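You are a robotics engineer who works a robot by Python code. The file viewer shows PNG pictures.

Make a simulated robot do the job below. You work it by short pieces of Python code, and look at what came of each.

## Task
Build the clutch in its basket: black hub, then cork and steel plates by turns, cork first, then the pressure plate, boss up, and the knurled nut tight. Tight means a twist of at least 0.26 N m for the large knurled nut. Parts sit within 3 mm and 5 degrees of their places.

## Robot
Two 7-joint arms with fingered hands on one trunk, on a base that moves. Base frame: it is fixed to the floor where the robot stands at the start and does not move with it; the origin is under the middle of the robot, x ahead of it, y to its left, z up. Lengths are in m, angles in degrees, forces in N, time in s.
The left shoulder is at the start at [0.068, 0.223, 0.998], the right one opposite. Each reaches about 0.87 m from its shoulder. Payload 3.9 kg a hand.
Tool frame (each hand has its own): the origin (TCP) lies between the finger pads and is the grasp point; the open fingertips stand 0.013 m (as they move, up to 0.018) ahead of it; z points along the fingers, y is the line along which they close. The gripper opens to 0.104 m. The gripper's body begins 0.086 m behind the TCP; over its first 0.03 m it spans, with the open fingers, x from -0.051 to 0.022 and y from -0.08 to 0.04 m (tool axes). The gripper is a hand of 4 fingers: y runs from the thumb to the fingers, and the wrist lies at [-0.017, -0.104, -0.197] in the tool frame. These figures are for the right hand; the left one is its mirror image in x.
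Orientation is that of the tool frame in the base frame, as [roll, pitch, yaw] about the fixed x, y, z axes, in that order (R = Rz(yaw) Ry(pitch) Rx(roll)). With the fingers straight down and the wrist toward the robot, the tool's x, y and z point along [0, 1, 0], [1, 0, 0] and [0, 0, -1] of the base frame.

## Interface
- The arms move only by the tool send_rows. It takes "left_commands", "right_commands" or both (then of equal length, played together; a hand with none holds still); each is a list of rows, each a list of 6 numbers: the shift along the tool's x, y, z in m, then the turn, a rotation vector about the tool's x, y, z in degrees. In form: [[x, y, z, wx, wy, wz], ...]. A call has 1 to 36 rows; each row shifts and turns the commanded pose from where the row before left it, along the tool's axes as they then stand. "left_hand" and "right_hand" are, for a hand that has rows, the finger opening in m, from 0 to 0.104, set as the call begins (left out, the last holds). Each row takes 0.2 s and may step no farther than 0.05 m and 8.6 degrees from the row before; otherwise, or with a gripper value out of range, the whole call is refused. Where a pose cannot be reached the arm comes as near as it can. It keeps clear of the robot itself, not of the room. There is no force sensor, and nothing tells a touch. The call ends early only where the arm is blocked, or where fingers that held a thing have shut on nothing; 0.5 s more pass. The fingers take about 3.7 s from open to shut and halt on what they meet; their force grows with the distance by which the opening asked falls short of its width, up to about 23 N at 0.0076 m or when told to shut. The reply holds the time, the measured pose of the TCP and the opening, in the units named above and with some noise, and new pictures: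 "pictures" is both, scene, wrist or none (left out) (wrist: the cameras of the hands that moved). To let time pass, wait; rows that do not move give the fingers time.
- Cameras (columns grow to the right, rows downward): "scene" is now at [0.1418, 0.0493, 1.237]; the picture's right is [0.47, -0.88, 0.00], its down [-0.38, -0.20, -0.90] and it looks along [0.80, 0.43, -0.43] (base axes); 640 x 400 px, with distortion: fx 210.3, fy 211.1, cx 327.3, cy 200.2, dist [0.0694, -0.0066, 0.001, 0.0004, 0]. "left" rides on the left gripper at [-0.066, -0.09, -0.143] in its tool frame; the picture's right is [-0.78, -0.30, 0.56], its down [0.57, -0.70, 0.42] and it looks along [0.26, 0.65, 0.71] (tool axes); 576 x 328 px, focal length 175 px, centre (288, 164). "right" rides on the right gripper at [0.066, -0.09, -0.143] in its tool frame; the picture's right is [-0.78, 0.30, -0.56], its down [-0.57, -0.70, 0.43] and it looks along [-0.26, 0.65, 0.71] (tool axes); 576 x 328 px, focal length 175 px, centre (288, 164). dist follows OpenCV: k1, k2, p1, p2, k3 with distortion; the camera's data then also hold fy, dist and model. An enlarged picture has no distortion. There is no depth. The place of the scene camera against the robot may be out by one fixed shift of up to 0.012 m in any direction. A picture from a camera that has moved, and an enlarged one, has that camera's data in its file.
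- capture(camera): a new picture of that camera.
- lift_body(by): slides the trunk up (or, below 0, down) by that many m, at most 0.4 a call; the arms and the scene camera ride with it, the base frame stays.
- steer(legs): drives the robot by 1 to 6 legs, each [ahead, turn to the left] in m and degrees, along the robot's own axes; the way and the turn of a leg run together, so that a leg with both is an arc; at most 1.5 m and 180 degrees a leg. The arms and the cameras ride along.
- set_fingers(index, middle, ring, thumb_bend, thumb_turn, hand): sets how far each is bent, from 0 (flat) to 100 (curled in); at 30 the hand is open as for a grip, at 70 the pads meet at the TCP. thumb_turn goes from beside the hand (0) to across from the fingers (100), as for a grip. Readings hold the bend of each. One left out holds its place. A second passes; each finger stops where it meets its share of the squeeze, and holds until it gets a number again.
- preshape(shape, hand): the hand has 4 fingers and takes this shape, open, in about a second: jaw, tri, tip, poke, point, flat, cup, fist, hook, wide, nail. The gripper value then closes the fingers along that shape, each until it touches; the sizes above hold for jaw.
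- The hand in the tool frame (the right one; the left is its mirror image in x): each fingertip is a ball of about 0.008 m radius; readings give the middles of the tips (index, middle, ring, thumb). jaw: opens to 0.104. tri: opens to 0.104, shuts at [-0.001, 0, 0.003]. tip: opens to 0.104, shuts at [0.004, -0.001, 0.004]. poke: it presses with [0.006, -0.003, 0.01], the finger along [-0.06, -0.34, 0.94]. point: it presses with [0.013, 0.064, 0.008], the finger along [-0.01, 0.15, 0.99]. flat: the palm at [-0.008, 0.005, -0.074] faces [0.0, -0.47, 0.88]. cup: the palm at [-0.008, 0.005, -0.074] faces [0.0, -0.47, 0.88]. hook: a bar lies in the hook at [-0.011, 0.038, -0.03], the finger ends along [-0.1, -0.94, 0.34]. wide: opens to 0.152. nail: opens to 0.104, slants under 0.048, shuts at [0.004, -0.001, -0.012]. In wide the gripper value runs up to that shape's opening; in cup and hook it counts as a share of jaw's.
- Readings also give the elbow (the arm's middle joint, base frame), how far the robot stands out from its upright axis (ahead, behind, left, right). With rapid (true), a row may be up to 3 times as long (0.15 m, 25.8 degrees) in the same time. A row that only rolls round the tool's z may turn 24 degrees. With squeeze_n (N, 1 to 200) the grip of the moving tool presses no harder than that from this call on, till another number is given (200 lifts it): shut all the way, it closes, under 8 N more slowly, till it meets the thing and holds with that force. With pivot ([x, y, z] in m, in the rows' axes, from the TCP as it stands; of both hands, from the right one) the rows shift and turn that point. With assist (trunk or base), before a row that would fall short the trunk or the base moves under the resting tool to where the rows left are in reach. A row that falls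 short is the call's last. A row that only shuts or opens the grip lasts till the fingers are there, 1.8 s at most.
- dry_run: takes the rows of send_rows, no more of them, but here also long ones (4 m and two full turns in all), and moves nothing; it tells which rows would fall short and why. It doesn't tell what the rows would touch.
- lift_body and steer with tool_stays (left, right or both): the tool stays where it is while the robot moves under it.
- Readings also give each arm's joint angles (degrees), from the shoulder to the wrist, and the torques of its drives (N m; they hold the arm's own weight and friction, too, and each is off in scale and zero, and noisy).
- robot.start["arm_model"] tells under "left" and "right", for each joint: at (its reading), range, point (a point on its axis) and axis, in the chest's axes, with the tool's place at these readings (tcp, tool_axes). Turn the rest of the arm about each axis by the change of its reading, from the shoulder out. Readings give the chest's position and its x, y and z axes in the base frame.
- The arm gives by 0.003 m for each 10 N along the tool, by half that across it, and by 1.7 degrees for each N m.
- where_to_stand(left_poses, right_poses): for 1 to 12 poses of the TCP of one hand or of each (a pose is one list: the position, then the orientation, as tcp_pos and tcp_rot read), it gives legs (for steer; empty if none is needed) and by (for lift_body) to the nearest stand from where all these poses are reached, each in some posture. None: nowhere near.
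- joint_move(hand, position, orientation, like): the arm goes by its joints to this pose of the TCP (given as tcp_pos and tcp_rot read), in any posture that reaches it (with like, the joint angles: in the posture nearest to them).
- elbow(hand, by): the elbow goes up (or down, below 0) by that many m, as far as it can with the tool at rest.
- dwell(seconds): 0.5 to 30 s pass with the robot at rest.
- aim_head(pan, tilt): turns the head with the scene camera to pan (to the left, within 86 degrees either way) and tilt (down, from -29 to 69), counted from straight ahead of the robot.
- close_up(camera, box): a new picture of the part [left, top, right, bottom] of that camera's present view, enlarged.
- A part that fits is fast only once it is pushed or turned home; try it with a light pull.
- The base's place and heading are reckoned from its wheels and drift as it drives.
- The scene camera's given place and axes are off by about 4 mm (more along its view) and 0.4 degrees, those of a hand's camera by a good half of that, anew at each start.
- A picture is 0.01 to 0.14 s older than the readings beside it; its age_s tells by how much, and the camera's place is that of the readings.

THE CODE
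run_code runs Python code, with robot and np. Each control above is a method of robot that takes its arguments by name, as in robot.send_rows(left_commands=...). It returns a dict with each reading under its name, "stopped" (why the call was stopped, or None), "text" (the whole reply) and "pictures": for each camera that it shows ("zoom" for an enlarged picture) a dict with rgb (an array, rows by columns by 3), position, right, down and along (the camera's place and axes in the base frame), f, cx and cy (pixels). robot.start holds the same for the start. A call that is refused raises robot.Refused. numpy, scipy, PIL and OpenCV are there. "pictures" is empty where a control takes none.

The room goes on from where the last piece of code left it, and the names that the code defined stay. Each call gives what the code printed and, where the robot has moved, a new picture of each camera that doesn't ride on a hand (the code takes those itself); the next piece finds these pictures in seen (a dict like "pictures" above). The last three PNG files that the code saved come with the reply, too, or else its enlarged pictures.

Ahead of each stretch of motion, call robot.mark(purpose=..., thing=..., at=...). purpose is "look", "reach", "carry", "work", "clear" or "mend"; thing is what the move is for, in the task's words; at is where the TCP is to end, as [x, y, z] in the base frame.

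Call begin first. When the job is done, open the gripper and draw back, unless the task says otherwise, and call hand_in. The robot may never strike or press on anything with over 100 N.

Request:
begin()

```text
The code runs in /workdir/runs/start0.
t: 0.0
left_tcp_pos: [0.388, 0.4668, 1.0565]
left_tcp_rot: [180.0, 0.1, 89.9]
left_finger_gap: 0.1038
left_shape: jaw
left_bend: [30.0, 30.0, 30.0, 30.0, 98.0]
left_fingertips: [[-0.0114, 0.0588, 0.0018], [0.0104, 0.0599, 0.0036], [0.0358, 0.0595, 0.0006], [0.0001, -0.0598, 0.0003]]
left_joint angles: [-4.9, 79.7, 57.7, 119.3, 91.7, -107.0, 20.7]
left_joint torques: [5.38, 13.12, 6.23, -0.85, -0.87, 0.73, 0.0]
left_elbow: [0.0732, 0.5109, 0.9686]
right_tcp_pos: [0.5015, 0.0606, 1.0641]
right_tcp_rot: [-179.9, 0.0, 90.0]
right_finger_gap: 0.1036
right_shape: jaw
right_bend: [30.0, 30.0, 30.0, 30.0, 98.0]
right_fingertips: [[0.0122, 0.0588, 0.0026], [-0.0109, 0.0594, 0.0038], [-0.035, 0.0596, -0.0002], [0.0002, -0.0594, 0.0013]]
right_joint angles: [112.0, 43.2, -62.2, 86.1, -98.6, 97.6, -113.9]
right_joint torques: [18.42, 7.27, 7.68, -2.07, 0.02, -0.31, -0.13]
right_elbow: [0.333, -0.2787, 1.1653]
trunk travel left (down, up): [-0.45, 0.49]
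robot x, y, heading: [-0.0025, -0.0011, -0.2]
stands out: [0.579, 0.244, 0.577, 0.349]
chest position: [0.0001, 0.0003, 0.9976]
chest axes: [[1.0, 0.0, -0.0001], [0.0, 1.0, -0.0002], [0.0001, 0.0002, 1.0]]
head pan, tilt: [28.2, 25.4]
at 0 s; pictures: scene
```

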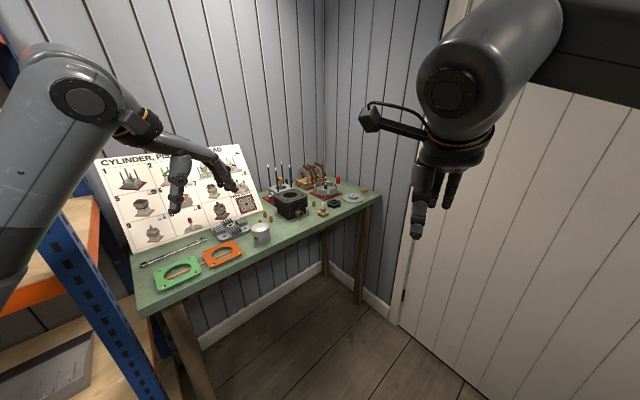

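```python
import cv2, json
from PIL import Image
print(robot.start.keys())
print(robot.start['arm_model'])
p=robot.start['pictures']['scene']
print({k:v for k,v in p.items() if k!='rgb'})
r=robot.close_up(camera='scene', box=[250,140,390,240])
r=robot.close_up(camera='scene', box=[100,130,400,320])
print(r['text'])
```

```text
dict_keys(['stopped', 'text', 't', 'left_tcp_pos', 'left_tcp_rot', 'left_finger_gap', 'left_shape', 'left_bend', 'left_fingertips', 'left_joint angles', 'left_joint torques', 'left_elbow', 'right_tcp_pos', 'right_tcp_rot', 'right_finger_gap', 'right_shape', 'right_bend', 'right_fingertips', 'right_joint angles', 'right_joint torques', 'right_elbow', 'trunk travel left (down, up)', 'robot x, y, heading', 'stands out', 'chest position', 'chest axes', 'head pan, tilt', 'pictures', 'arm_model'])
{'left': {'at': [-4.88, 79.72, 57.72, 119.33, 91.75, -106.98, 20.67], 'range': [[-66.0, 170.0], [-23.0, 147.0], [-147.0, 147.0], [2.0, 144.0], [-164.0, 164.0], [-115.0, 115.0], [-172.0, 172.0]], 'point': [[0.0699, 0.1534, 0.0001], [0.0681, 0.2229, 0.0002], [0.0647, 0.3082, -0.0151], [0.0745, 0.5122, -0.0275], [0.1409, 0.5033, 0.0635], [0.2832, 0.4826, 0.2555], [0.3163, 0.4826, 0.2116]], 'axis': [[0.0, -0.9553, -0.2957], [0.9964, 0.0252, -0.0812], [0.0392, -0.9835, 0.1768], [0.8021, -0.0745, -0.5925], [-0.5387, 0.3378, -0.7718], [-0.282, -0.9355, -0.2127], [-0.6019, -0.0001, 0.7985]], 'slides': [False, False, False, False, False, False, False], 'tcp': [0.3876, 0.4658, 0.059], 'tool_axes': [[0.0001, 1.0, 0.0002], [1.0, -0.0001, 0.0001], [0.0001, 0.0002, -1.0]]}, 'right': {'at': [112.03, 43.24, -62.23, 86.13, -98.63, 97.56, -113.88], 'range': [[-66.0, 170.0], [-23.0, 147.0], [-147.0, 147.0], [2.0, 144.0], [-164.0, 164.0], [-115.0, 115.0], [-172.0, 172.0]], 'point':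 [[0.0699, -0.1537, 0.0001], [0.0889, -0.2149, 0.027], [0.1611, -0.2426, 0.0662], [0.3352, -0.2797, 0.1671], [0.3859, -0.1923, 0.2178], [0.3968, 0.0427, 0.2643], [0.4299, 0.0428, 0.2204]], 'axis': [[0.0, -0.9554, 0.2954], [0.3753, -0.2738, -0.8856], [0.8327, -0.3201, 0.4518], [-0.5217, -0.1802, 0.8338], [0.2412, 0.9064, 0.3468], [-0.7308, 0.4048, -0.5497], [0.6013, 0.0005, -0.799]], 'slides': [False, False, False, False, False, False, False], 'tcp': [0.5011, 0.0596, 0.0677], 'tool_axes': [[-0.0004, 1.0, 0.0003], [1.0, 0.0004, -0.0007], [-0.0007, 0.0003, -1.0]]}}
{'position': array([0.1418, 0.0493, 1.237 ]), 'right': array([ 4.721e-01, -8.815e-01,  1.000e-04]), 'down': array([-0.3778, -0.2024, -0.9035]), 'along': array([ 0.7965,  0.4265, -0.4286]), 'f': 210.3, 'cx': 327.3, 'cy': 200.2, 'fy': 211.1, 'dist': array([ 0.0694, -0.0066,  0.001 ,  0.0004,  0.    ]), 'model': 'radial', 'age_s': 0.036}
2.15 times; it has an f, cx and cy of its own
at 0 s; pictures: 002_zoom.png, 003_zoom.png
```

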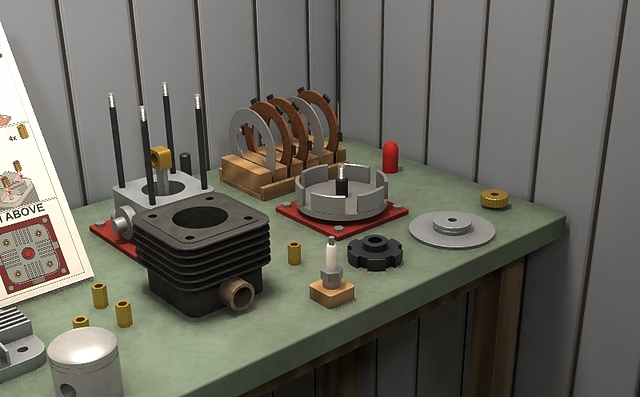

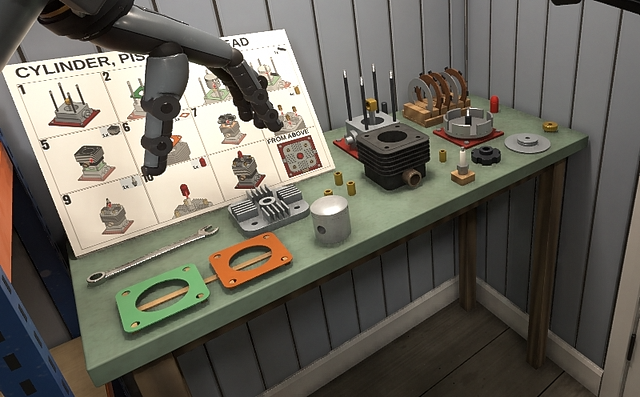

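```python
Z0=[]
for box in ([290,155,346,195],[315,170,375,212],[230,100,450,350]):
    r=robot.close_up(camera='scene', box=box)
    Z0.append(r['pictures']['zoom'])
    print({k:v for k,v in Z0[-1].items() if k!='rgb'}, Z0[-1]['rgb'].shape)
```

```text
{'position': array([0.1418, 0.0493, 1.237 ]), 'right': array([ 4.721e-01, -8.815e-01,  1.000e-04]), 'down': array([-0.3778, -0.2024, -0.9035]), 'along': array([ 0.7965,  0.4265, -0.4286]), 'f': 2099.8, 'cx': 412.1, 'cy': 448.2, 'age_s': 0.036} (397, 640, 3)
{'position': array([0.1418, 0.0493, 1.237 ]), 'right': array([ 4.721e-01, -8.815e-01,  1.000e-04]), 'down': array([-0.3778, -0.2024, -0.9035]), 'along': array([ 0.7965,  0.4265, -0.4286]), 'f': 1995.4, 'cx': 152.9, 'cy': 284.9, 'age_s': 0.036} (397, 640, 3)
{'position': array([0.1418, 0.0493, 1.237 ]), 'right': array([ 4.721e-01, -8.815e-01,  1.000e-04]), 'down': array([-0.3778, -0.2024, -0.9035]), 'along': array([ 0.7965,  0.4265, -0.4286]), 'f': 343.5, 'cx': 300.3, 'cy': 160.8, 'age_s': 0.036} (397, 640, 3)
at 0 s; pictures: 004_zoom.png, 005_zoom.png, 006_zoom.png
```

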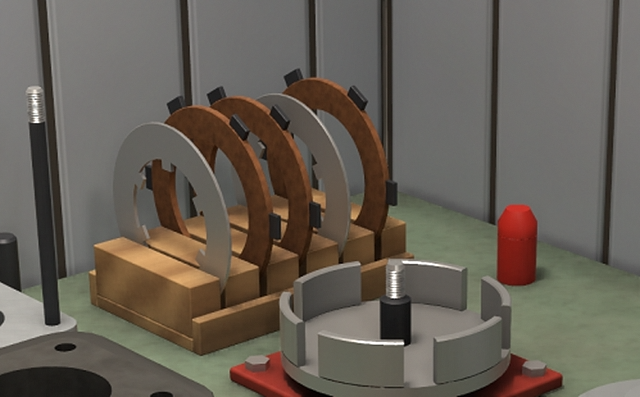

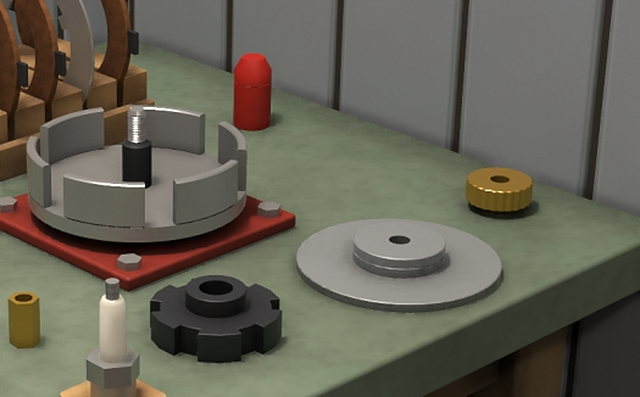

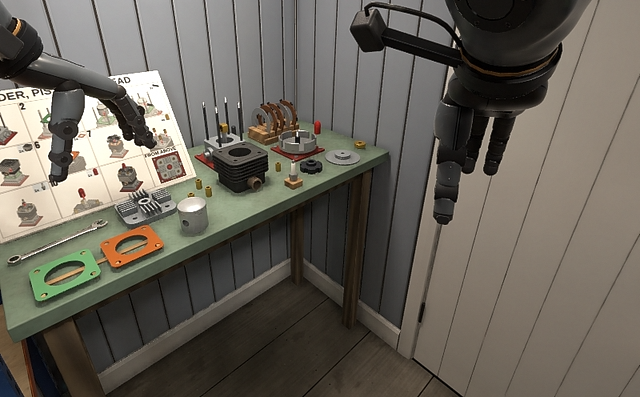

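```python
from scipy.spatial.transform import Rotation as Rot
def ray(p,u,v):
    if 'dist' in p and p.get('dist') is not None and np.any(np.array(p['dist'])!=0):
        K=np.array([[p['f'],0,p['cx']],[0,p.get('fy',p['f']),p['cy']],[0,0,1]])
        x,y=cv2.undistortPoints(np.array([[[u,v]]],float),K,np.array(p['dist'],float))[0,0]
    else:
        x=(u-p['cx'])/p['f']; y=(v-p['cy'])/p.get('fy',p['f'])
    d=np.array(p['along'])+x*np.array(p['right'])+y*np.array(p['down'])
    return np.array(p['position']),d/np.linalg.norm(d)
def onz(p,u,v,z):
    o,d=ray(p,u,v); return o+d*(z-o[2])/d[2]
def proj(p,P):
    P=np.atleast_2d(P)-np.array(p['position'])
    x=P@np.array(p['right']);y=P@np.array(p['down']);z=P@np.array(p['along'])
    x=x/z;y=y/z
    if 'dist' in p and p.get('dist') is not None:
        k1,k2,p1,p2,k3=p['dist'];r2=x*x+y*y;s=1+k1*r2+k2*r2**2+k3*r2**3
        x,y=x*s+2*p1*x*y+p2*(r2+2*x*x),y*s+p1*(r2+2*y*y)+2*p2*x*y
    return np.stack([p['cx']+p['f']*x,p['cy']+p.get('fy',p['f'])*y],1)
def tri(obs):
    A=np.zeros((3,3));b=np.zeros(3)
    for p,u,v in obs:
        o,d=ray(p,u,v);M=np.eye(3)-np.outer(d,d);A+=M;b+=M@o
    X=np.linalg.solve(A,b)
    return X,[np.round(proj(p,X)[0]-[u,v],1) for p,u,v in obs]
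np.set_printoptions(precision=4,suppress=True,linewidth=150)
S0=robot.start['pictures']['scene']
z=Z0[2]
for n,(u,v) in dict(legFR=(350,327),legBR=(297,283),doorL=(412,358),doorR=(490,396),skirtL=(130,373),corner=(303,277),skirtR=(395,350)).items():
    print(n,onz(z,u,v,0))
for h in (0.7,0.75,0.8,0.85):
    print(h,[onz(z,u,v,h) for u,v in [(389,152),(8,329),(296,118)]])
for n,(u,v) in dict(legFL=(208,399),shelf=(165,399),d=(480,395),sk=(202,350)).items():
    print(n,onz(S0,u,v,0))
```

```text
legFR [1.1163 0.3365 0.    ]
legBR [1.2263 0.6479 0.    ]
doorL [1.0992 0.0802 0.    ]
doorR [ 1.0851 -0.1857  0.    ]
skirtL [0.5543 0.975  0.    ]
corner [1.2746 0.6408 0.    ]
skirtR [1.1015 0.1455 0.    ]
0.7 [array([1.3711, 0.3196, 0.7   ]), array([0.2711, 0.7135, 0.7   ]), array([1.5652, 0.8356, 0.7   ])]
0.75 [array([1.2566, 0.2944, 0.75  ]), array([0.2591, 0.6517, 0.75  ]), array([1.4327, 0.7624, 0.75  ])]
0.8 [array([1.1422, 0.2693, 0.8   ]), array([0.247 , 0.5898, 0.8   ]), array([1.3001, 0.6892, 0.8   ])]
0.85 [array([1.0277, 0.2441, 0.85  ]), array([0.235, 0.528, 0.85 ]), array([1.1676, 0.616 , 0.85  ])]
legFL [0.3564 0.7734 0.    ]
shelf [0.2732 0.9454 0.    ]
d [ 0.9556 -0.3021  0.    ]
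sk [0.4681 0.9907 0.    ]
at 0 s; pictures: none, as the robot has not moved
```

```python
def save(p,name,scale=1):
    im=p['rgb'] if isinstance(p,dict) else p
    im=np.asarray(im,np.uint8)
    if scale!=1: im=cv2.resize(im,None,fx=scale,fy=scale,interpolation=cv2.INTER_CUBIC)
    Image.fromarray(im).save(name)
L0=robot.capture(camera='left')['pictures']['left']
R0=robot.capture(camera='right')['pictures']['right']
save(L0,'L0.png',2);save(R0,'R0.png',2);save(S0,'S0.png',2)
print({k:v for k,v in L0.items() if k!='rgb'});print({k:v for k,v in R0.items() if k!='rgb'})
print([m for m in dir(robot) if not m.startswith('_')])
```

```text
{'position': array([0.2983, 0.4001, 1.1994]), 'right': array([-0.2963, -0.7765, -0.5561]), 'down': array([-0.7021,  0.5719, -0.4244]), 'along': array([ 0.6475,  0.2647, -0.7146]), 'f': 174.9, 'cx': 288.0, 'cy': 164.0, 'age_s': 0.014}
{'position': array([0.4114, 0.1264, 1.2095]), 'right': array([ 0.296 , -0.7752,  0.5581]), 'down': array([-0.7014, -0.5731, -0.4239]), 'along': array([ 0.6484, -0.266 , -0.7133]), 'f': 174.9, 'cx': 288.0, 'cy': 164.0, 'age_s': 0.025}
['Refused', 'start']
at 0 s; pictures: L0.png, R0.png, S0.png
```

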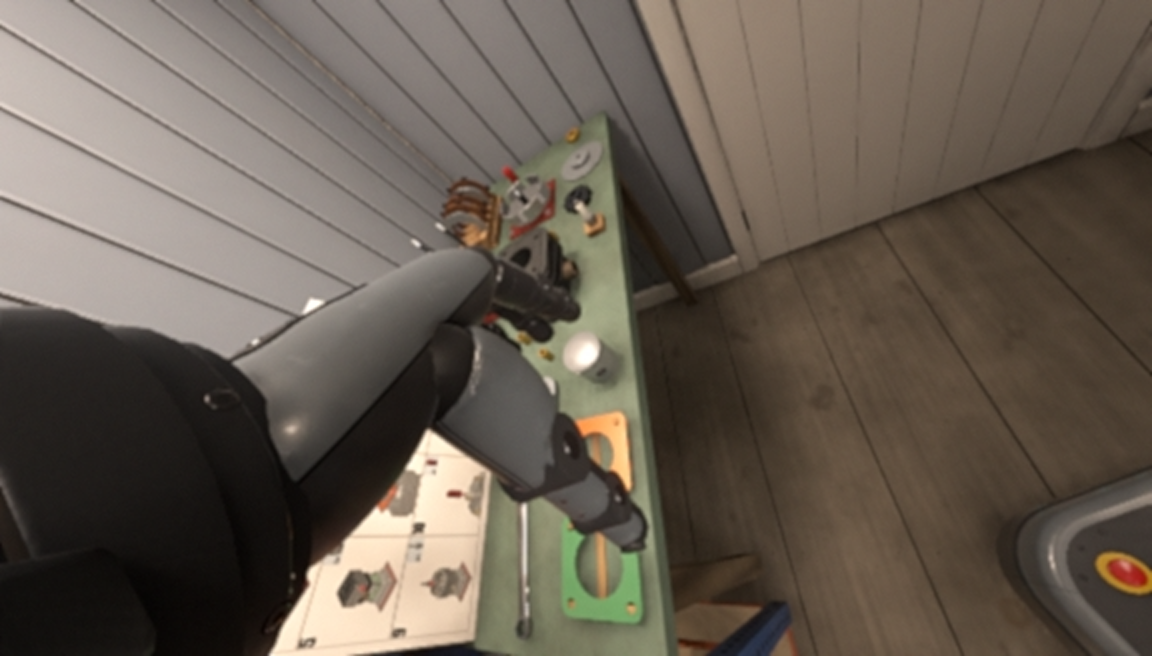

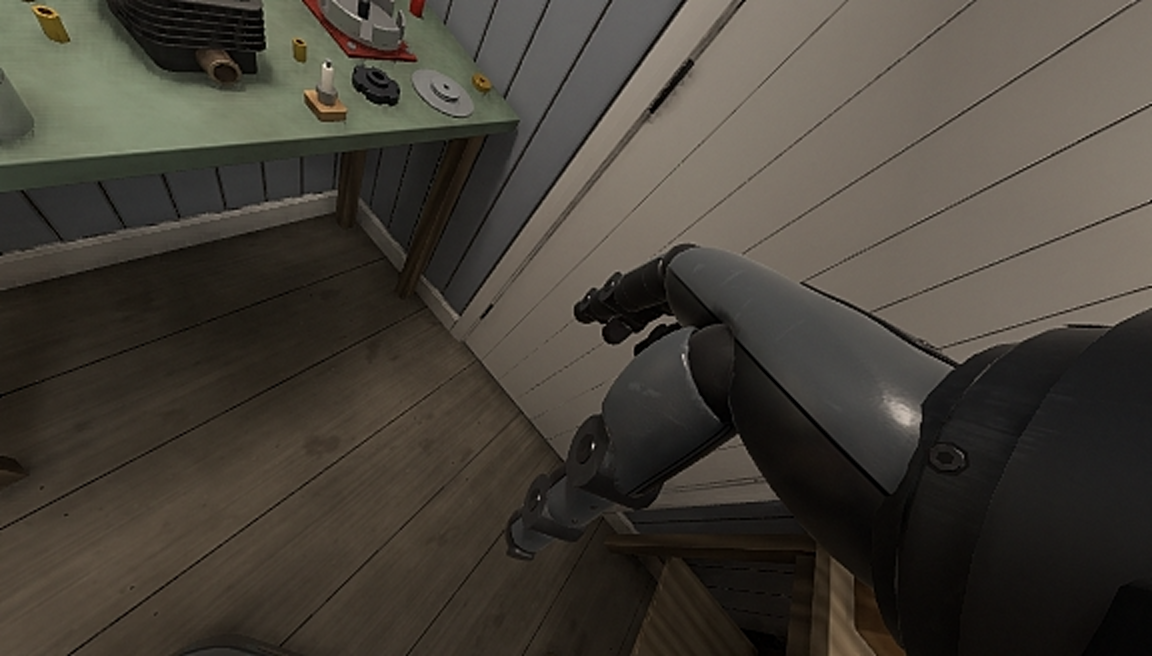

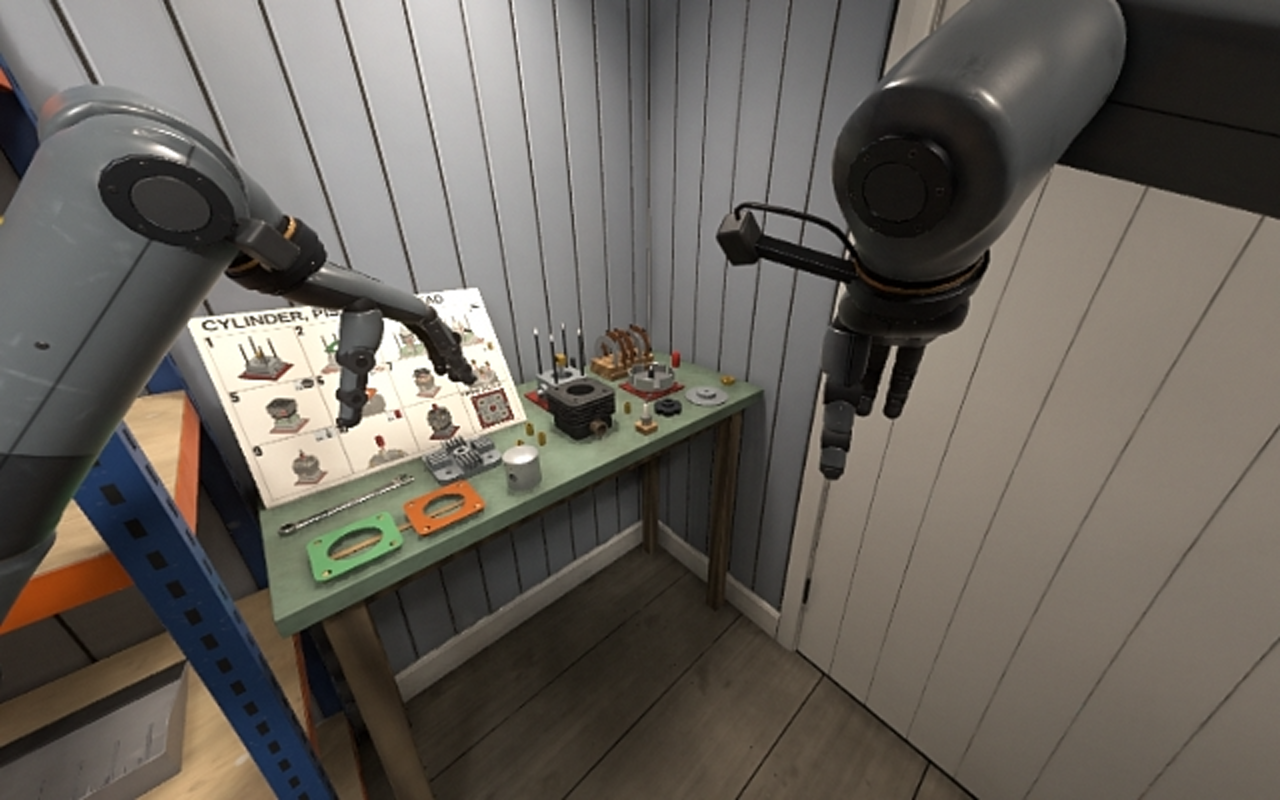

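```python
def zoom(cam,box):
    return robot.close_up(camera=cam, box=[float(b) for b in box])['pictures']['zoom']
L0z=zoom('left',[205,50,320,125])
R0z=zoom('right',[140,0,270,74])
save(L0z,'a.png',2);save(R0z,'b.png',2)
```

```text
at 0 s; pictures: a.png, b.png
```

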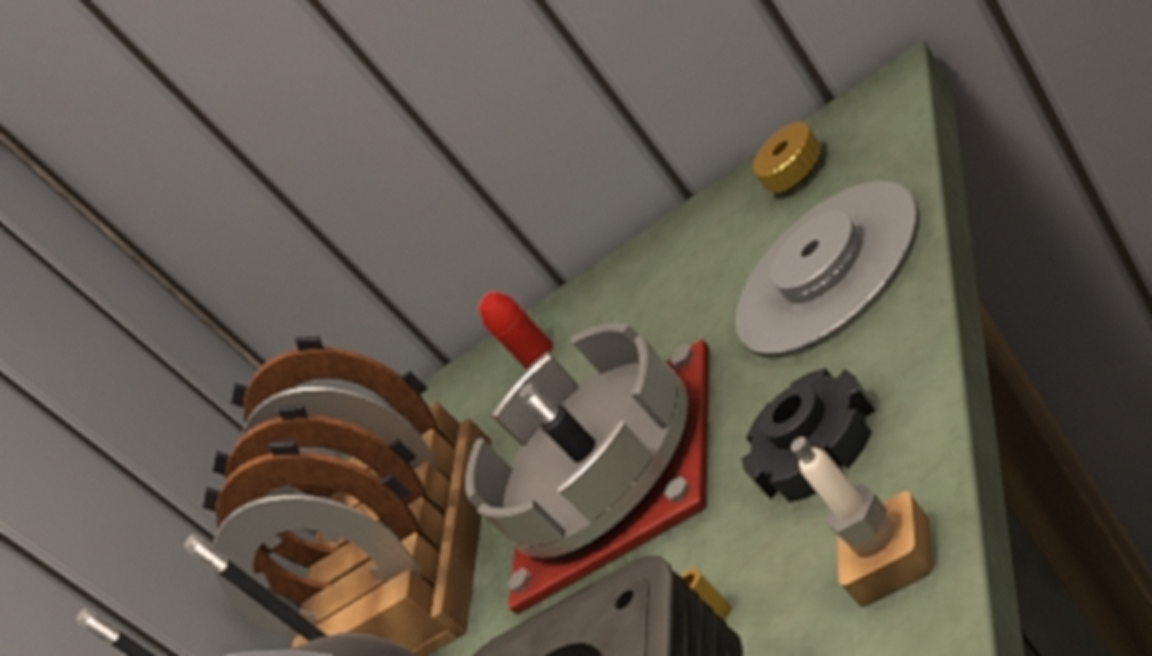

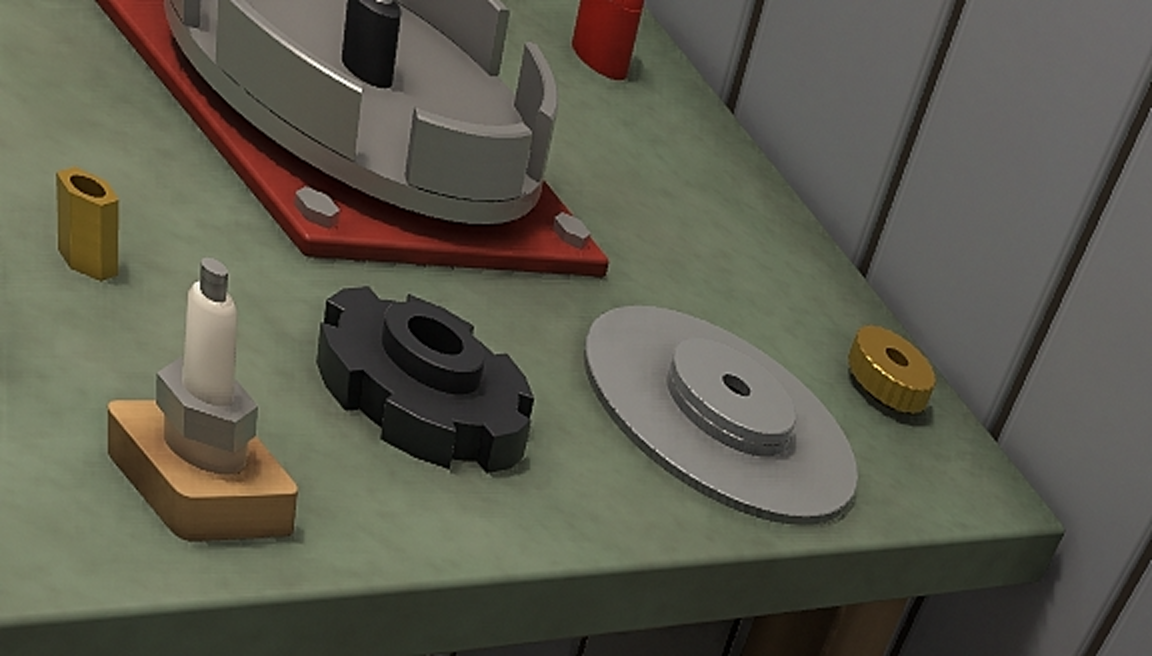

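```python
def h(u,v,s=2): return ((u+0.5)/s-0.5,(v+0.5)/s-0.5)
pts=dict(
nut=[(Z0[1],499,179),(L0z,*h(780,148)),(R0z,*h(897,357))],
pp=[(Z0[1],399.5,240),(L0z,*h(810,247)),(R0z,*h(736,384))],
hub=[(Z0[1],216,287),(L0z,*h(787,409)),(R0z,*h(435,335))],
boltFL=[(Z0[1],129,259),(L0z,*h(674,487)),(R0z,*h(318,202))],
boltFR=[(Z0[1],269,206),(L0z,*h(680,354)),(R0z,*h(573,226))],
plug=[(Z0[1],112,281),(L0z,*h(799,443)),(R0z,*h(214,265))],
corner=[(L0z,*h(925,42)),(R0z,*h(1062,531))],
shaft=[(Z0[1],136,108),(L0z,*h(527,391))],
red=[(Z0[1],253,57),(L0z,*h(490,298))],
rackFL=[(Z0[0],199,355),(L0z,*h(464,634))],
tab5=[(Z0[0],358,90),(L0z,*h(309,339))],
stud=[(Z0[0],35,88),(L0z,*h(190,541))],
)
a=np.radians(-19.5);U=np.array([np.cos(a),np.sin(a),0]);V=np.array([-np.sin(a),np.cos(a),0])
for k,o in pts.items():
    X,e=tri(o);print(k,X,'UV',round(X@U,3),round(X@V,3),e)
print(onz(Z0[2],8,329,0.79),onz(Z0[2],389,152,0.79))
```

```text
nut [1.1472 0.3663 0.8154] UV 0.959 0.728 [array([ 2.7, -6.9]), array([-1.2,  0.2]), array([-2.4,  5.3])]
pp [1.0459 0.3854 0.8143] UV 0.857 0.712 [array([ 2.6, -8. ]), array([-1.2,  0.8]), array([-1.9,  6.1])]
hub [0.9334 0.4367 0.8221] UV 0.734 0.723 [array([ 2.9, -7.5]), array([-1.3,  0.9]), array([-1.6,  6.3])]
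boltFL [0.9667 0.503  0.8098] UV 0.743 0.797 [array([ 3.5, -7.9]), array([-0.8,  1.4]), array([-1.7,  5.9])]
boltFR [1.0626 0.4684 0.8101] UV 0.845 0.796 [array([ 2.7, -6.7]), array([-1.2,  0.5]), array([-1.9,  5.7])]
plug [0.8284 0.4355 0.8697] UV 0.636 0.687 [array([ 3.5, -9.3]), array([-1.3,  1.5]), array([-1.5,  8.2])]
corner [1.1625 0.2738 0.7996] UV 1.004 0.646 [array([-2.1, -2.2]), array([-1.3,  3.2])]
shaft [1.0226 0.5308 0.8669] UV 0.787 0.842 [array([ 0.8, -2.5]), array([0.9, 1.2])]
red [1.1841 0.5383 0.846 ] UV 0.937 0.903 [array([ 0.7, -2.9]), array([1.1, 1.4])]
rackFL [1.0075 0.642  0.8001] UV 0.735 0.941 [array([ 1.6, -4. ]), array([1.3, 1.9])]
tab5 [1.1318 0.6135 0.917 ] UV 0.862 0.956 [array([ 0.1, -0.3]), array([0.1, 0.1])]
stud [0.8889 0.6448 0.9756] UV 0.623 0.905 [array([ 0.9, -3.8]), array([1.7, 1.8])]
[0.2494 0.6022 0.79  ] [1.1651 0.2743 0.79  ]
at 0 s; pictures: none, as the robot has not moved
```

```python
AM=robot.start['arm_model']
def fk(side,q):
    m=AM[side];R=np.eye(3);t=np.zeros(3);P=[];A=[]
    for i in range(7):
        ax=np.array(m['axis'][i]);ax=ax/np.linalg.norm(ax);p=np.array(m['point'][i])
        P.append(R@p+t);A.append(R@ax)
        Ri=cv2.Rodrigues(ax*np.radians(q[i]-m['at'][i]))[0]
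        t=t+R@(p-Ri@p);R=R@Ri
    return R@np.array(m['tcp'])+t, R@np.array(m['tool_axes']).T, np.array(P),np.array(A)
for s in ('left','right'):
    t,R,P,A=fk(s,[0]*7);print(s,t,'\n',R,'\n',P,'\n',A)
r=robot.dry_run(right_commands=[[0,0.1,0,0,0,30]]);print(r)
def UV(X): X=np.array(X);return np.array([X@U,X@V,X[2]])
print('base corner',[UV(onz(L0,*h(u,v),0.25)) for u,v in [(1010,545),(1020,520),(1150,465),(1090,650)]],[onz(L0,*h(u,v),0.25) for u,v in [(1010,545),(1020,520),(1150,465),(1090,650)]])
# wall plank lines (vertical lines): intersect plan-view bearings
def bearing(p,u,v):
    o,d=ray(p,u,v);return o[:2],d[:2]/np.linalg.norm(d[:2])
def isect(a,b):
    t=np.linalg.solve(np.stack([a[1],-b[1]],1),b[0]-a[0]);return np.r_[a[0]+t[0]*a[1],0]
for l,r_ in [((828,97),(866,270)),((688,195),(732,110)),((1100,215),(1000,438))]:
    print(UV(isect(bearing(L0z,*h(*l)),bearing(R0z,*h(*r_)))))
print('floor door',UV(onz(S0,*h(797,651),0)),UV(onz(S0,*h(975,795),0)),UV(onz(L0,*h(760,262),0)),UV(onz(L0,*h(1080,148),0)),UV(onz(R0,*h(467,343),0)))
print('back skirting',UV(onz(S0,*h(640,543),0)),UV(onz(S0,*h(405,705),0)))
a1=zoom('left',[300,250,440,328]);save(a1,'a.png')
a2=zoom('right',[250,200,480,328]);save(a2,'b.png')
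```

```text
left [ 0.035   0.2678 -0.8496] 
 [[-0.      0.7986 -0.6018]
 [ 1.      0.0001  0.    ]
 [ 0.0001 -0.6018 -0.7986]] 
 [[ 0.0699  0.1534  0.0001]
 [ 0.0698  0.2229  0.0001]
 [ 0.0699  0.223  -0.0866]
 [ 0.0996  0.223  -0.289 ]
 [ 0.0699  0.223  -0.398 ]
 [ 0.0699  0.2846 -0.6299]
 [ 0.0699  0.2846 -0.6849]] 
 [[ 0.     -0.9553 -0.2957]
 [ 1.      0.      0.0001]
 [-0.0001 -0.0001  1.    ]
 [ 0.     -1.     -0.0001]
 [-0.0001 -0.0001  1.    ]
 [-0.     -1.     -0.0001]
 [-0.     -0.0001  1.    ]]
right [ 0.035  -0.2681 -0.8496] 
 [[-0.0002  0.7988 -0.6016]
 [ 1.      0.0002 -0.0001]
 [-0.     -0.6016 -0.7988]] 
 [[ 0.0699 -0.1537  0.0001]
 [ 0.0698 -0.2232  0.0002]
 [ 0.0699 -0.2232 -0.0865]
 [ 0.0997 -0.2231 -0.289 ]
 [ 0.0699 -0.2232 -0.398 ]
 [ 0.07   -0.2848 -0.6298]
 [ 0.0699 -0.2848 -0.6847]] 
 [[ 0.     -0.9554  0.2954]
 [-1.     -0.     -0.0002]
 [ 0.0002  0.     -1.    ]
 [ 0.0002 -1.      0.    ]
 [ 0.0003 -0.     -1.    ]
 [ 0.0001 -1.     -0.    ]
 [ 0.0003  0.     -1.    ]]
{'stopped': None, 'text': 'every row is in reach\nright fingertips at the last pose, as now bent (base frame): [[0.658, 0.041, 1.062], [0.648, 0.02, 1.061], [0.635, 0.0, 1.065], [0.549, 0.09, 1.064]]', 'every row is in reach': '', 'right fingertips at the last pose, as now bent (base frame)': [[0.658, 0.041, 1.062], [0.648, 0.02, 1.061], [0.635, 0.0, 1.065], [0.549, 0.09, 1.064]], 'pictures': {}}
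base corner [array([0.1301, 0.2628, 0.25  ]), array([0.1647, 0.2348, 0.25  ]), array([0.2304, 0.0647, 0.25  ]), array([0.0037, 0.2425, 0.25  ])] [array([0.2104, 0.2043, 0.25  ]), array([0.2336, 0.1664, 0.25  ]), array([ 0.2388, -0.0159,  0.25  ]), array([0.0844, 0.2273, 0.25  ])]
[0.8389 0.6596 0.    ]
[0.8484 0.7412 0.    ]
[0.8336 0.5821 0.    ]
floor door [1.0109 0.4405 0.    ] [1.0172 0.0114 0.    ] [1.0204 0.4403 0.    ] [ 1.0111 -0.3446  0.    ] [1.0297 0.432  0.    ]
back skirting [0.9403 1.087  0.    ] [0.1086 1.077  0.    ]
at 0 s; pictures: scene, a.png, b.png
```

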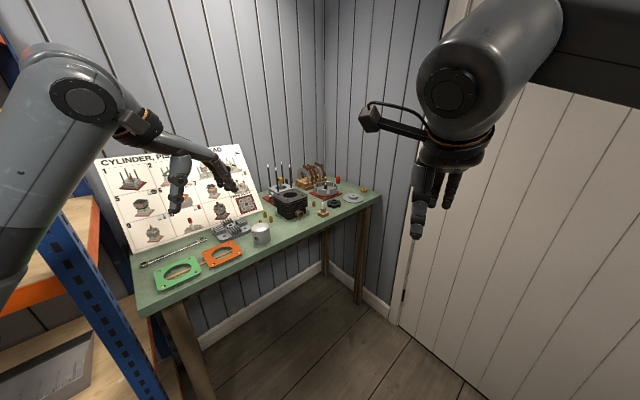

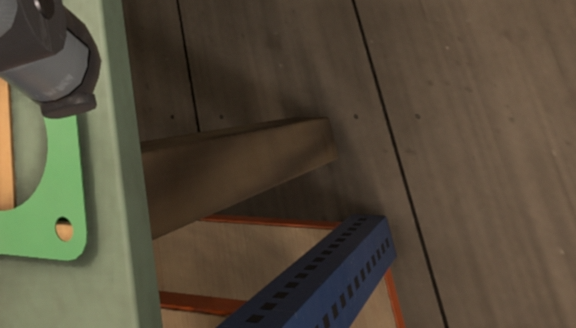

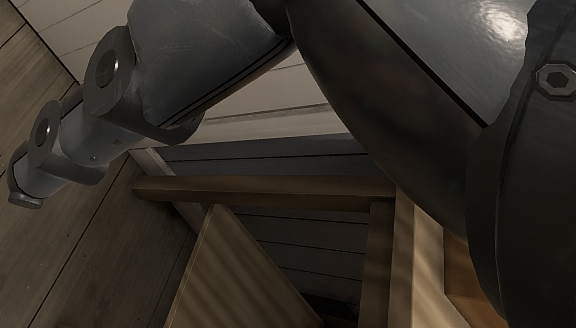

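```python
for l,r_ in [((828,97),(1000,438)),((688,195),(866,270)),((562,285),(732,110))]:
    print(UV(isect(bearing(L0z,*h(*l)),bearing(R0z,*h(*r_)))))
print('post',UV(onz(a1,387,217,0)),UV(onz(a1,396,255,0)),'leg',UV(onz(a1,328,118,0)),UV(onz(a1,335,160,0)))
print('other table leg',UV(onz(a2,132,178,0)),UV(onz(a2,135,200,0)))
def onU(p,u,v,Uv):
    o,d=ray(p,u,v);return o+d*(Uv-o@U)/(d@U)
def onV(p,u,v,Vv):
    o,d=ray(p,u,v);return o+d*(Vv-o@V)/(d@V)
print('corner of walls',UV(onU(Z0[2],296,60,1.02)))
print('table edge',[UV(onz(L0,*h(u,v),0.8)) for u,v in [(606,115),(632,330),(660,640)]],[UV(onz(R0,*h(u,v),0.8)) for u,v in [(518,121),(250,143),(5,166)]])
print('right edge',[UV(onz(L0z,*h(u,v),0.8)) for u,v in [(925,42),(690,198),(440,365)]])
print('board top right',UV(tri([(S0,*h(476,288)),(L0,*h(311,299))])[0]))
print('cyl hole',UV(tri([(Z0[0],66,347),(L0z,*h(625,599))])[0]), [UV(onz(Z0[2],u,v,0.875)) for u,v in [(213,152),(243,140),(268,152),(238,167)]])
# circles
def fitcirc(p,px,z):
    P=np.array([onz(p,u,v,z) for u,v in px])[:,:2]
    A=np.c_[2*P,np.ones(len(P))];s=np.linalg.lstsq(A,(P**2).sum(1),rcond=None)[0]
    return s[:2],np.sqrt(s[2]+s[:2]@s[:2])
print('pp',fitcirc(Z0[1],[(296,256),(502,262),(400,219),(400,304)],0.803))
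# first steel plate outline on its plane
for Uv in (0.755,0.76,0.765):
    P=np.array([UV(onU(Z0[0],u,v,Uv)) for u,v in [(113,180),(120,148),(152,123),(190,140),(220,190),(229,245),(222,288),(122,230)]])[:,1:]
    A=np.c_[2*P,np.ones(len(P))];s=np.linalg.lstsq(A,(P**2).sum(1),rcond=None)[0];print(Uv,s[:2],np.sqrt(s[2]+s[:2]@s[:2]))
```

```text
[1.0226 0.7082 0.    ]
[1.0161 0.8045 0.    ]
[1.0165 0.9032 0.    ]
post [0.0107 0.6505 0.    ] [-0.0248  0.6517  0.    ] leg [0.111  0.6892 0.    ] [0.0662 0.6932 0.    ]
other table leg [ 0.9586 -0.4652  0.    ] [ 0.9214 -0.5076  0.    ]
corner of walls [1.02   1.1094 1.0212]
table edge [array([0.9749, 0.6433, 0.8   ]), array([0.4033, 0.6431, 0.8   ]), array([0.0687, 0.6523, 0.8   ])] [array([1.0012, 0.6479, 0.8   ]), array([0.527 , 0.6484, 0.8   ]), array([0.357 , 0.6458, 0.8   ])]
right edge [array([0.997 , 0.6439, 0.8   ]), array([1.002 , 0.7993, 0.8   ]), array([1.0074, 0.9997, 0.8   ])]
board top right [0.4476 1.0046 1.071 ]
cyl hole [0.5037 0.7064 0.9406] [array([0.4993, 0.8501, 0.875 ]), array([0.6038, 0.8678, 0.875 ]), array([0.605 , 0.7539, 0.875 ]), array([0.4989, 0.7319, 0.875 ])]
pp (array([1.0361, 0.3828]), np.float64(0.05340609205416395))
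0.755 [0.9904 0.859 ] 0.05266660318168207
0.76 [0.9974 0.8561] 0.053079486683379126
0.765 [1.0045 0.8531] 0.05349237018506835
at 0 s; pictures: none, as the robot has not moved
```

```python
a1=zoom('scene',[120,115,270,220]);save(a1,'a.png',2)
a2=zoom('scene',[350,120,530,245]);save(a2,'b.png',2)
a3=zoom('right',[225,110,400,290]);save(a3,'c.png',2)
```

```text
at 0 s; pictures: a.png, b.png, c.png
```

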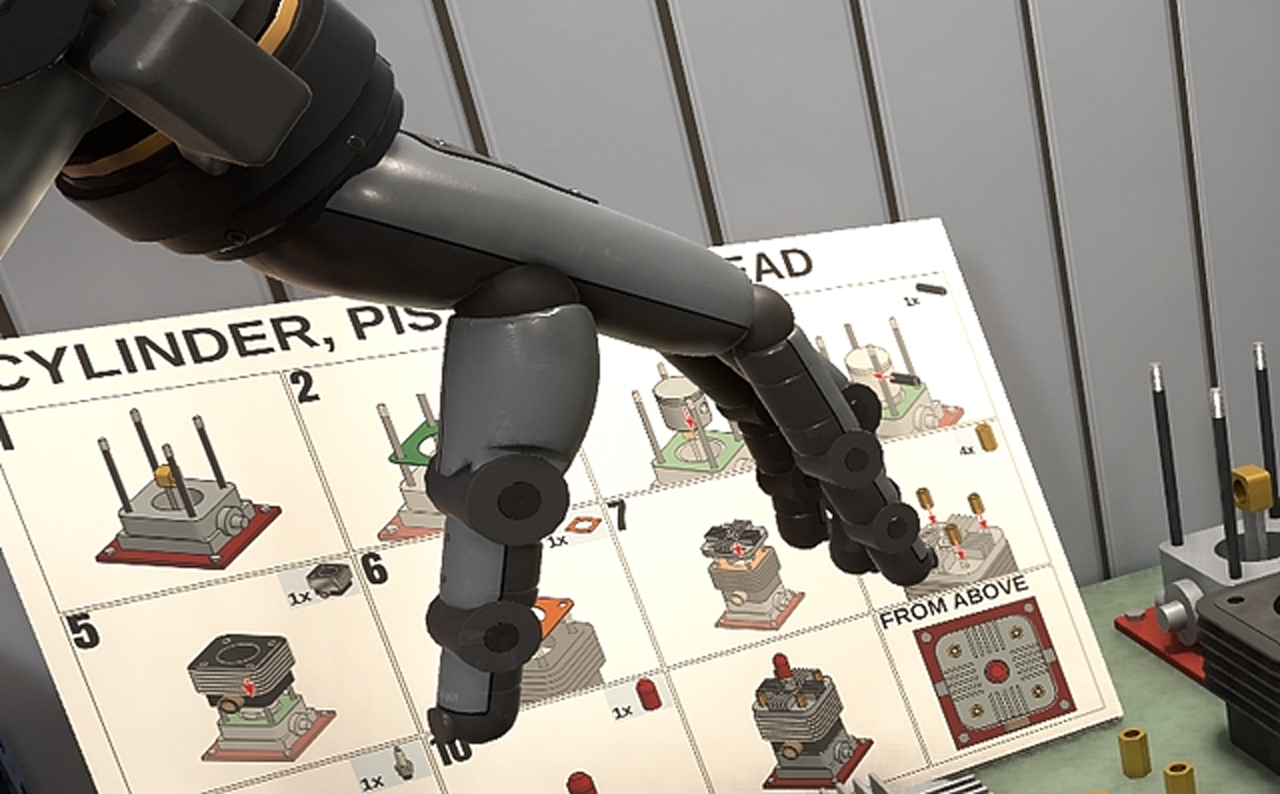

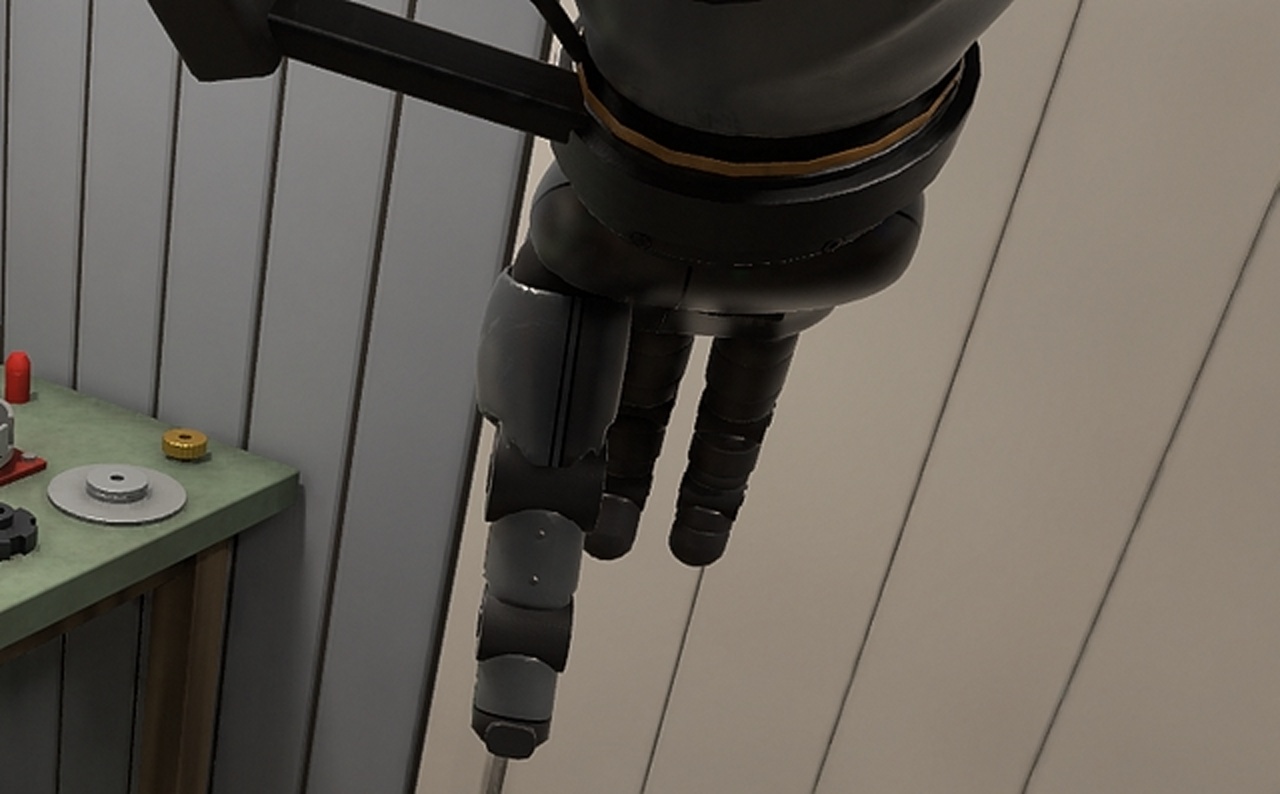

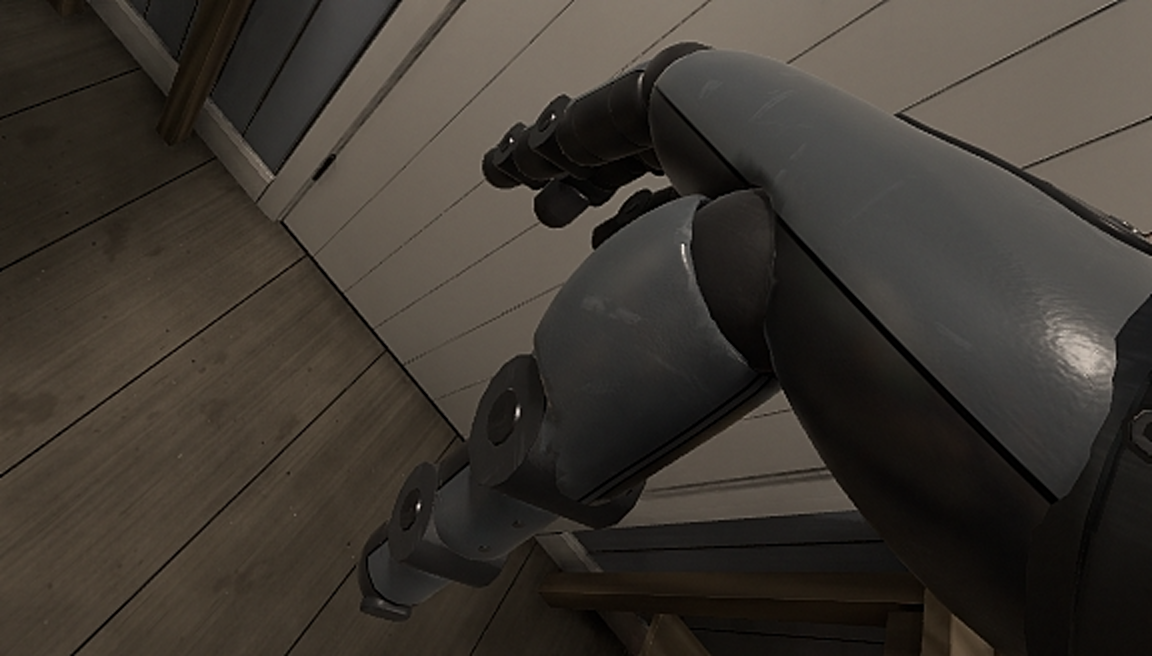

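```python
import time
T2B=np.stack([U,V,[0,0,1]],1)  # table axes in base
def rv(R): return cv2.Rodrigues(R)[0].ravel()
def Rv(v): return cv2.Rodrigues(np.array(v,float))[0]
def Rz(a): return Rv([0,0,np.radians(a)])
def Rx(a): return Rv([np.radians(a),0,0])
def Ry(a): return Rv([0,np.radians(a),0])
def yz(y,z):
    z=np.array(z,float);z/=np.linalg.norm(z);y=np.array(y,float);y-=z*(y@z);y/=np.linalg.norm(y);return np.stack([np.cross(y,z),y,z],1)
def down(th): return yz([np.sin(np.radians(th)),np.cos(np.radians(th)),0],[0,0,-1])   # table frame
def pickR(ph): return yz([1,0,0],[0,np.sin(np.radians(ph)),-np.cos(np.radians(ph))])
def placeR(az,t):
    t=np.radians(t);return Rz(-az)@yz([0,-np.sin(t),-np.cos(t)],[0,np.cos(t),-np.sin(t)])
def ik(side,p,R,q0,it=30,cen=0.1):
    rg=np.array(AM[side]['range']);mid=rg.mean(1);hw=(rg[:,1]-rg[:,0])/2
    q=np.array(q0,float)
    for k in range(it):
        t,Rc,P,A=fk(side,q)
        e=np.r_[p-t,0.3*rv(R@Rc.T)]
        J=np.r_[np.cross(A,t-P).T,0.3*A.T]
        Ji=J.T@np.linalg.inv(J@J.T+1e-4*np.eye(6))
        g=-((q-mid)/hw)**5*(cen if k<it-4 else 0)
        dq=np.degrees(Ji@e+(np.eye(7)-Ji@J)@g)
        m=np.abs(dq).max()
        if m>20:dq*=20/m
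        q=np.clip(q+dq,rg[:,0],rg[:,1])
    t,Rc,P,A=fk(side,q)
    err=np.linalg.norm(np.r_[p-t,0.3*rv(R@Rc.T)])
    return q,err,np.minimum(q-rg[:,0],rg[:,1]-q).min(),P
def chestT(st): # st: U,V,yaw right of V, z
    return np.array([st[0],st[1],st[3]]),Rz(90-st[2])
def simpath(side,st,poses,q0,verbose=False,cen=0.4):
    c,C=chestT(st);q=np.array(q0,float);t,R,_,_=fk(side,q);p0=c+C@t;R0_=C@R;out=[]
    for n,p,R in poses:
        p=np.array(p,float);w=rv(R@R0_.T);N=int(max(2,np.linalg.norm(p-p0)/0.06,np.degrees(np.linalg.norm(w))/15));me=0;mm=999;mu=0
        for i in range(1,N+1):
            pi=p0+(p-p0)*i/N;Ri=Rv(w*i/N)@R0_
            q,e,m,P=ik(side,C.T@(pi-c),C.T@Ri,q,it=8,cen=cen);me=max(me,e);mm=min(mm,m);W=P@C.T+c;mu=max(mu,W[:,0].max())
        out.append((me,mm,mu));p0=p;R0_=R
        if verbose: print(f'{n:8s} err {me:.3f} marg {mm:.0f} maxU {mu:.2f}',np.round(q),'elb',np.round(W[3],2))
    return np.array(out)
def job(th,ph,az,thn,t0,t1):
    return [('hub',(0.734,0.723,0.82),down(th)),('hubp',(0.792,0.846,0.84),down(th)),
    ('p5',(0.861,0.99-0.045*np.sin(np.radians(ph)),0.858+0.045*np.cos(np.radians(ph))),pickR(ph)),('p5u',(0.861,0.99-0.045*np.sin(np.radians(ph)),0.93+0.045*np.cos(np.radians(ph))),pickR(ph)),
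    ('pl',(0.792,0.80,0.865),placeR(az,20)),
    ('p1',(0.757,0.99-0.045*np.sin(np.radians(ph)),0.858+0.045*np.cos(np.radians(ph))),pickR(ph)),('pl',(0.792,0.80,0.865),placeR(az,20)),
    ('mid',(0.8,0.8,0.92),pickR(30)),('pp',(0.857,0.712,0.815),down(th)),('ppp',(0.792,0.846,0.85),down(th)),('nut',(0.959,0.728,0.812),down(thn)),
    ('n0',(0.792,0.846,0.87),down(t0)),('nm',(0.792,0.846,0.87),down((t0+t1)/2)),('n1',(0.792,0.846,0.87),down(t1))]
t0=time.time()
for side,st,j in [('left',(0.58,0.36,30,1.15),job(45,30,30,30,0,120)),('right',(0.45,0.36,15,1.15),job(15,30,0,0,-30,90)),('right',(0.5,0.36,0,1.15),job(15,0,0,0,-30,90))]:
    print(side,st);simpath(side,st,j,AM[side]['at'],True)
print(time.time()-t0)
```

```text
left (0.58, 0.36, 30, 1.15)
hub      err 0.176 marg 0 maxU 0.65 [-66. 147.  43. 139.  15. -52. 128.] elb [0.35 0.77 1.28]
hubp     err 0.152 marg 0 maxU 0.67 [-66. 147.  47. 119.  31. -35. 113.] elb [0.36 0.77 1.28]
p5       err 0.221 marg 0 maxU 0.67 [-66. 147.  46.  98.  20. -14.  71.] elb [0.36 0.77 1.28]
p5u      err 0.198 marg 0 maxU 0.67 [-61. 147.  49. 102.  51. -16.  44.] elb [0.36 0.76 1.3 ]
pl       err 0.219 marg 0 maxU 0.70 [-66. 147.  54. 134.  39. -59. -47.] elb [0.36 0.77 1.29]
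p1       err 0.187 marg 0 maxU 0.68 [-66. 147.  44. 106.  15. -12.  65.] elb [0.35 0.77 1.28]
pl       err 0.219 marg 0 maxU 0.68 [-66. 147.  54. 134.  39. -59. -47.] elb [0.36 0.77 1.29]
mid      err 0.200 marg 0 maxU 0.70 [-63. 147.  51. 131.  23. -38.  69.] elb [0.36 0.77 1.29]
pp       err 0.288 marg 0 maxU 0.70 [-66. 147.  54. 130.  28. -54. 129.] elb [0.36 0.77 1.29]
ppp      err 0.208 marg 0 maxU 0.68 [-66. 147.  48. 120.  33. -35. 110.] elb [0.36 0.77 1.28]
nut      err 0.429 marg 0 maxU 0.70 [-66. 147.  60. 122.  44. -63. 140.] elb [0.36 0.77 1.29]
n0       err 0.352 marg 0 maxU 0.69 [-66. 147.  60. 122.  61. -69. 137.] elb [0.36 0.77 1.29]
nm       err 0.173 marg 0 maxU 0.68 [-66. 147.  47. 118.  35. -23.  94.] elb [0.36 0.77 1.28]
n1       err 0.163 marg 0 maxU 0.66 [-66. 147.  40.  93.   9.  35.  74.] elb [0.35 0.77 1.28]
right (0.45, 0.36, 15, 1.15)
hub      err 0.000 marg 9 maxU 0.96 [  75.   84.  -95.  135. -143.   57.  -91.] elb [0.96 0.46 1.2 ]
hubp     err 0.000 marg 22 maxU 0.96 [  76.   77.  -90.  108. -125.   47. -114.] elb [0.96 0.49 1.2 ]
p5       err 0.000 marg 29 maxU 0.95 [  83.   58.  -89.   84. -130.   74.  -40.] elb [0.91 0.58 1.19]
p5u      err 0.000 marg 39 maxU 0.91 [  94.   62.  -94.   86. -122.   76.  -43.] elb [0.91 0.57 1.24]
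pl       err 0.000 marg 19 maxU 0.97 [  61.   89.  -80.  125. -124.   43.   52.] elb [0.97 0.42 1.19]
p1       err 0.000 marg 25 maxU 0.97 [  95.   45. -101.   84. -121.   78.  -27.] elb [0.85 0.62 1.22]
pl       err 0.000 marg 19 maxU 0.97 [  64.   89.  -83.  125. -124.   43.   53.] elb [0.97 0.42 1.19]
mid      err 0.000 marg 18 maxU 0.97 [  90.   76.  -94.  126. -130.   88.  -20.] elb [0.94 0.5  1.23]
pp       err 0.000 marg 11 maxU 0.97 [  64.  102.  -90.  126. -134.   35. -114.] elb [0.97 0.36 1.22]
ppp      err 0.000 marg 25 maxU 0.97 [  71.   78.  -82.  109. -124.   50. -117.] elb [0.96 0.48 1.18]
nut      err 0.166 marg 0 maxU 1.01 [  41.  103.  -77.  102.  -64.   15. -172.] elb [0.97 0.35 1.21]
n0       err 0.165 marg 0 maxU 1.00 [  38.   72.  -44.   95.  -88.   49. -172.] elb [0.96 0.44 1.1 ]
nm       err 0.019 marg 0 maxU 0.97 [  64.   74.  -69.  110. -129.   67. -105.] elb [0.96 0.49 1.16]
n1       err 0.000 marg 21 maxU 0.95 [  88.   55.  -95.   91. -110.   94.  -50.] elb [0.89 0.59 1.21]
right (0.5, 0.36, 0, 1.15)
hub      err 0.023 marg 0 maxU 0.99 [  70.   95.  -96.  144. -149.   65.  -78.] elb [0.99 0.53 1.21]
hubp     err 0.000 marg 9 maxU 0.99 [  68.   95.  -86.  123. -131.   52. -101.] elb [0.99 0.53 1.21]
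p5       err 0.000 marg 23 maxU 0.98 [  85.   61.  -91.   68. -110.   92.  -65.] elb [0.9  0.68 1.2 ]
p5u      err 0.000 marg 20 maxU 0.90 [  96.   64.  -99.   69. -103.   95.  -69.] elb [0.89 0.67 1.25]
pl       err 0.000 marg 5 maxU 1.00 [  57.  105.  -81.  139. -134.   45.   71.] elb [1.   0.48 1.23]
p1       err 0.000 marg 14 maxU 1.00 [  93.   49. -100.   67. -101.   94.  -56.] elb [0.84 0.71 1.22]
pl       err 0.000 marg 5 maxU 1.00 [  57.  105.  -81.  139. -134.   45.   71.] elb [1.   0.48 1.23]
mid      err 0.000 marg 6 maxU 1.00 [  72.   90.  -79.  137. -130.   98.  -14.] elb [0.98 0.56 1.21]
pp       err 0.018 marg 0 maxU 1.00 [  41.  119.  -76.  141. -148.   37.  -90.] elb [0.99 0.43 1.27]
ppp      err 0.000 marg 11 maxU 1.00 [  47.   95.  -62.  123. -129.   55. -106.] elb [1.   0.52 1.19]
nut      err 0.000 marg 18 maxU 1.00 [  -9.  129.  -41.  115. -118.   -5. -126.] elb [0.96 0.46 1.31]
n0       err 0.041 marg 0 maxU 0.96 [ -39.  147.    9.  111. -142.  -12.  -90.] elb [0.89 0.56 1.34]
nm       err 0.048 marg 0 maxU 0.93 [ -52.  141.   35.  116. -114.   47.  -77.] elb [0.91 0.57 1.31]
n1       err 0.061 marg 0 maxU 0.90 [-66. 147.  49.  96. -88.  79. -41.] elb [0.9  0.6  1.28]
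0.7766516208648682
at 0 s; pictures: none, as the robot has not moved
```

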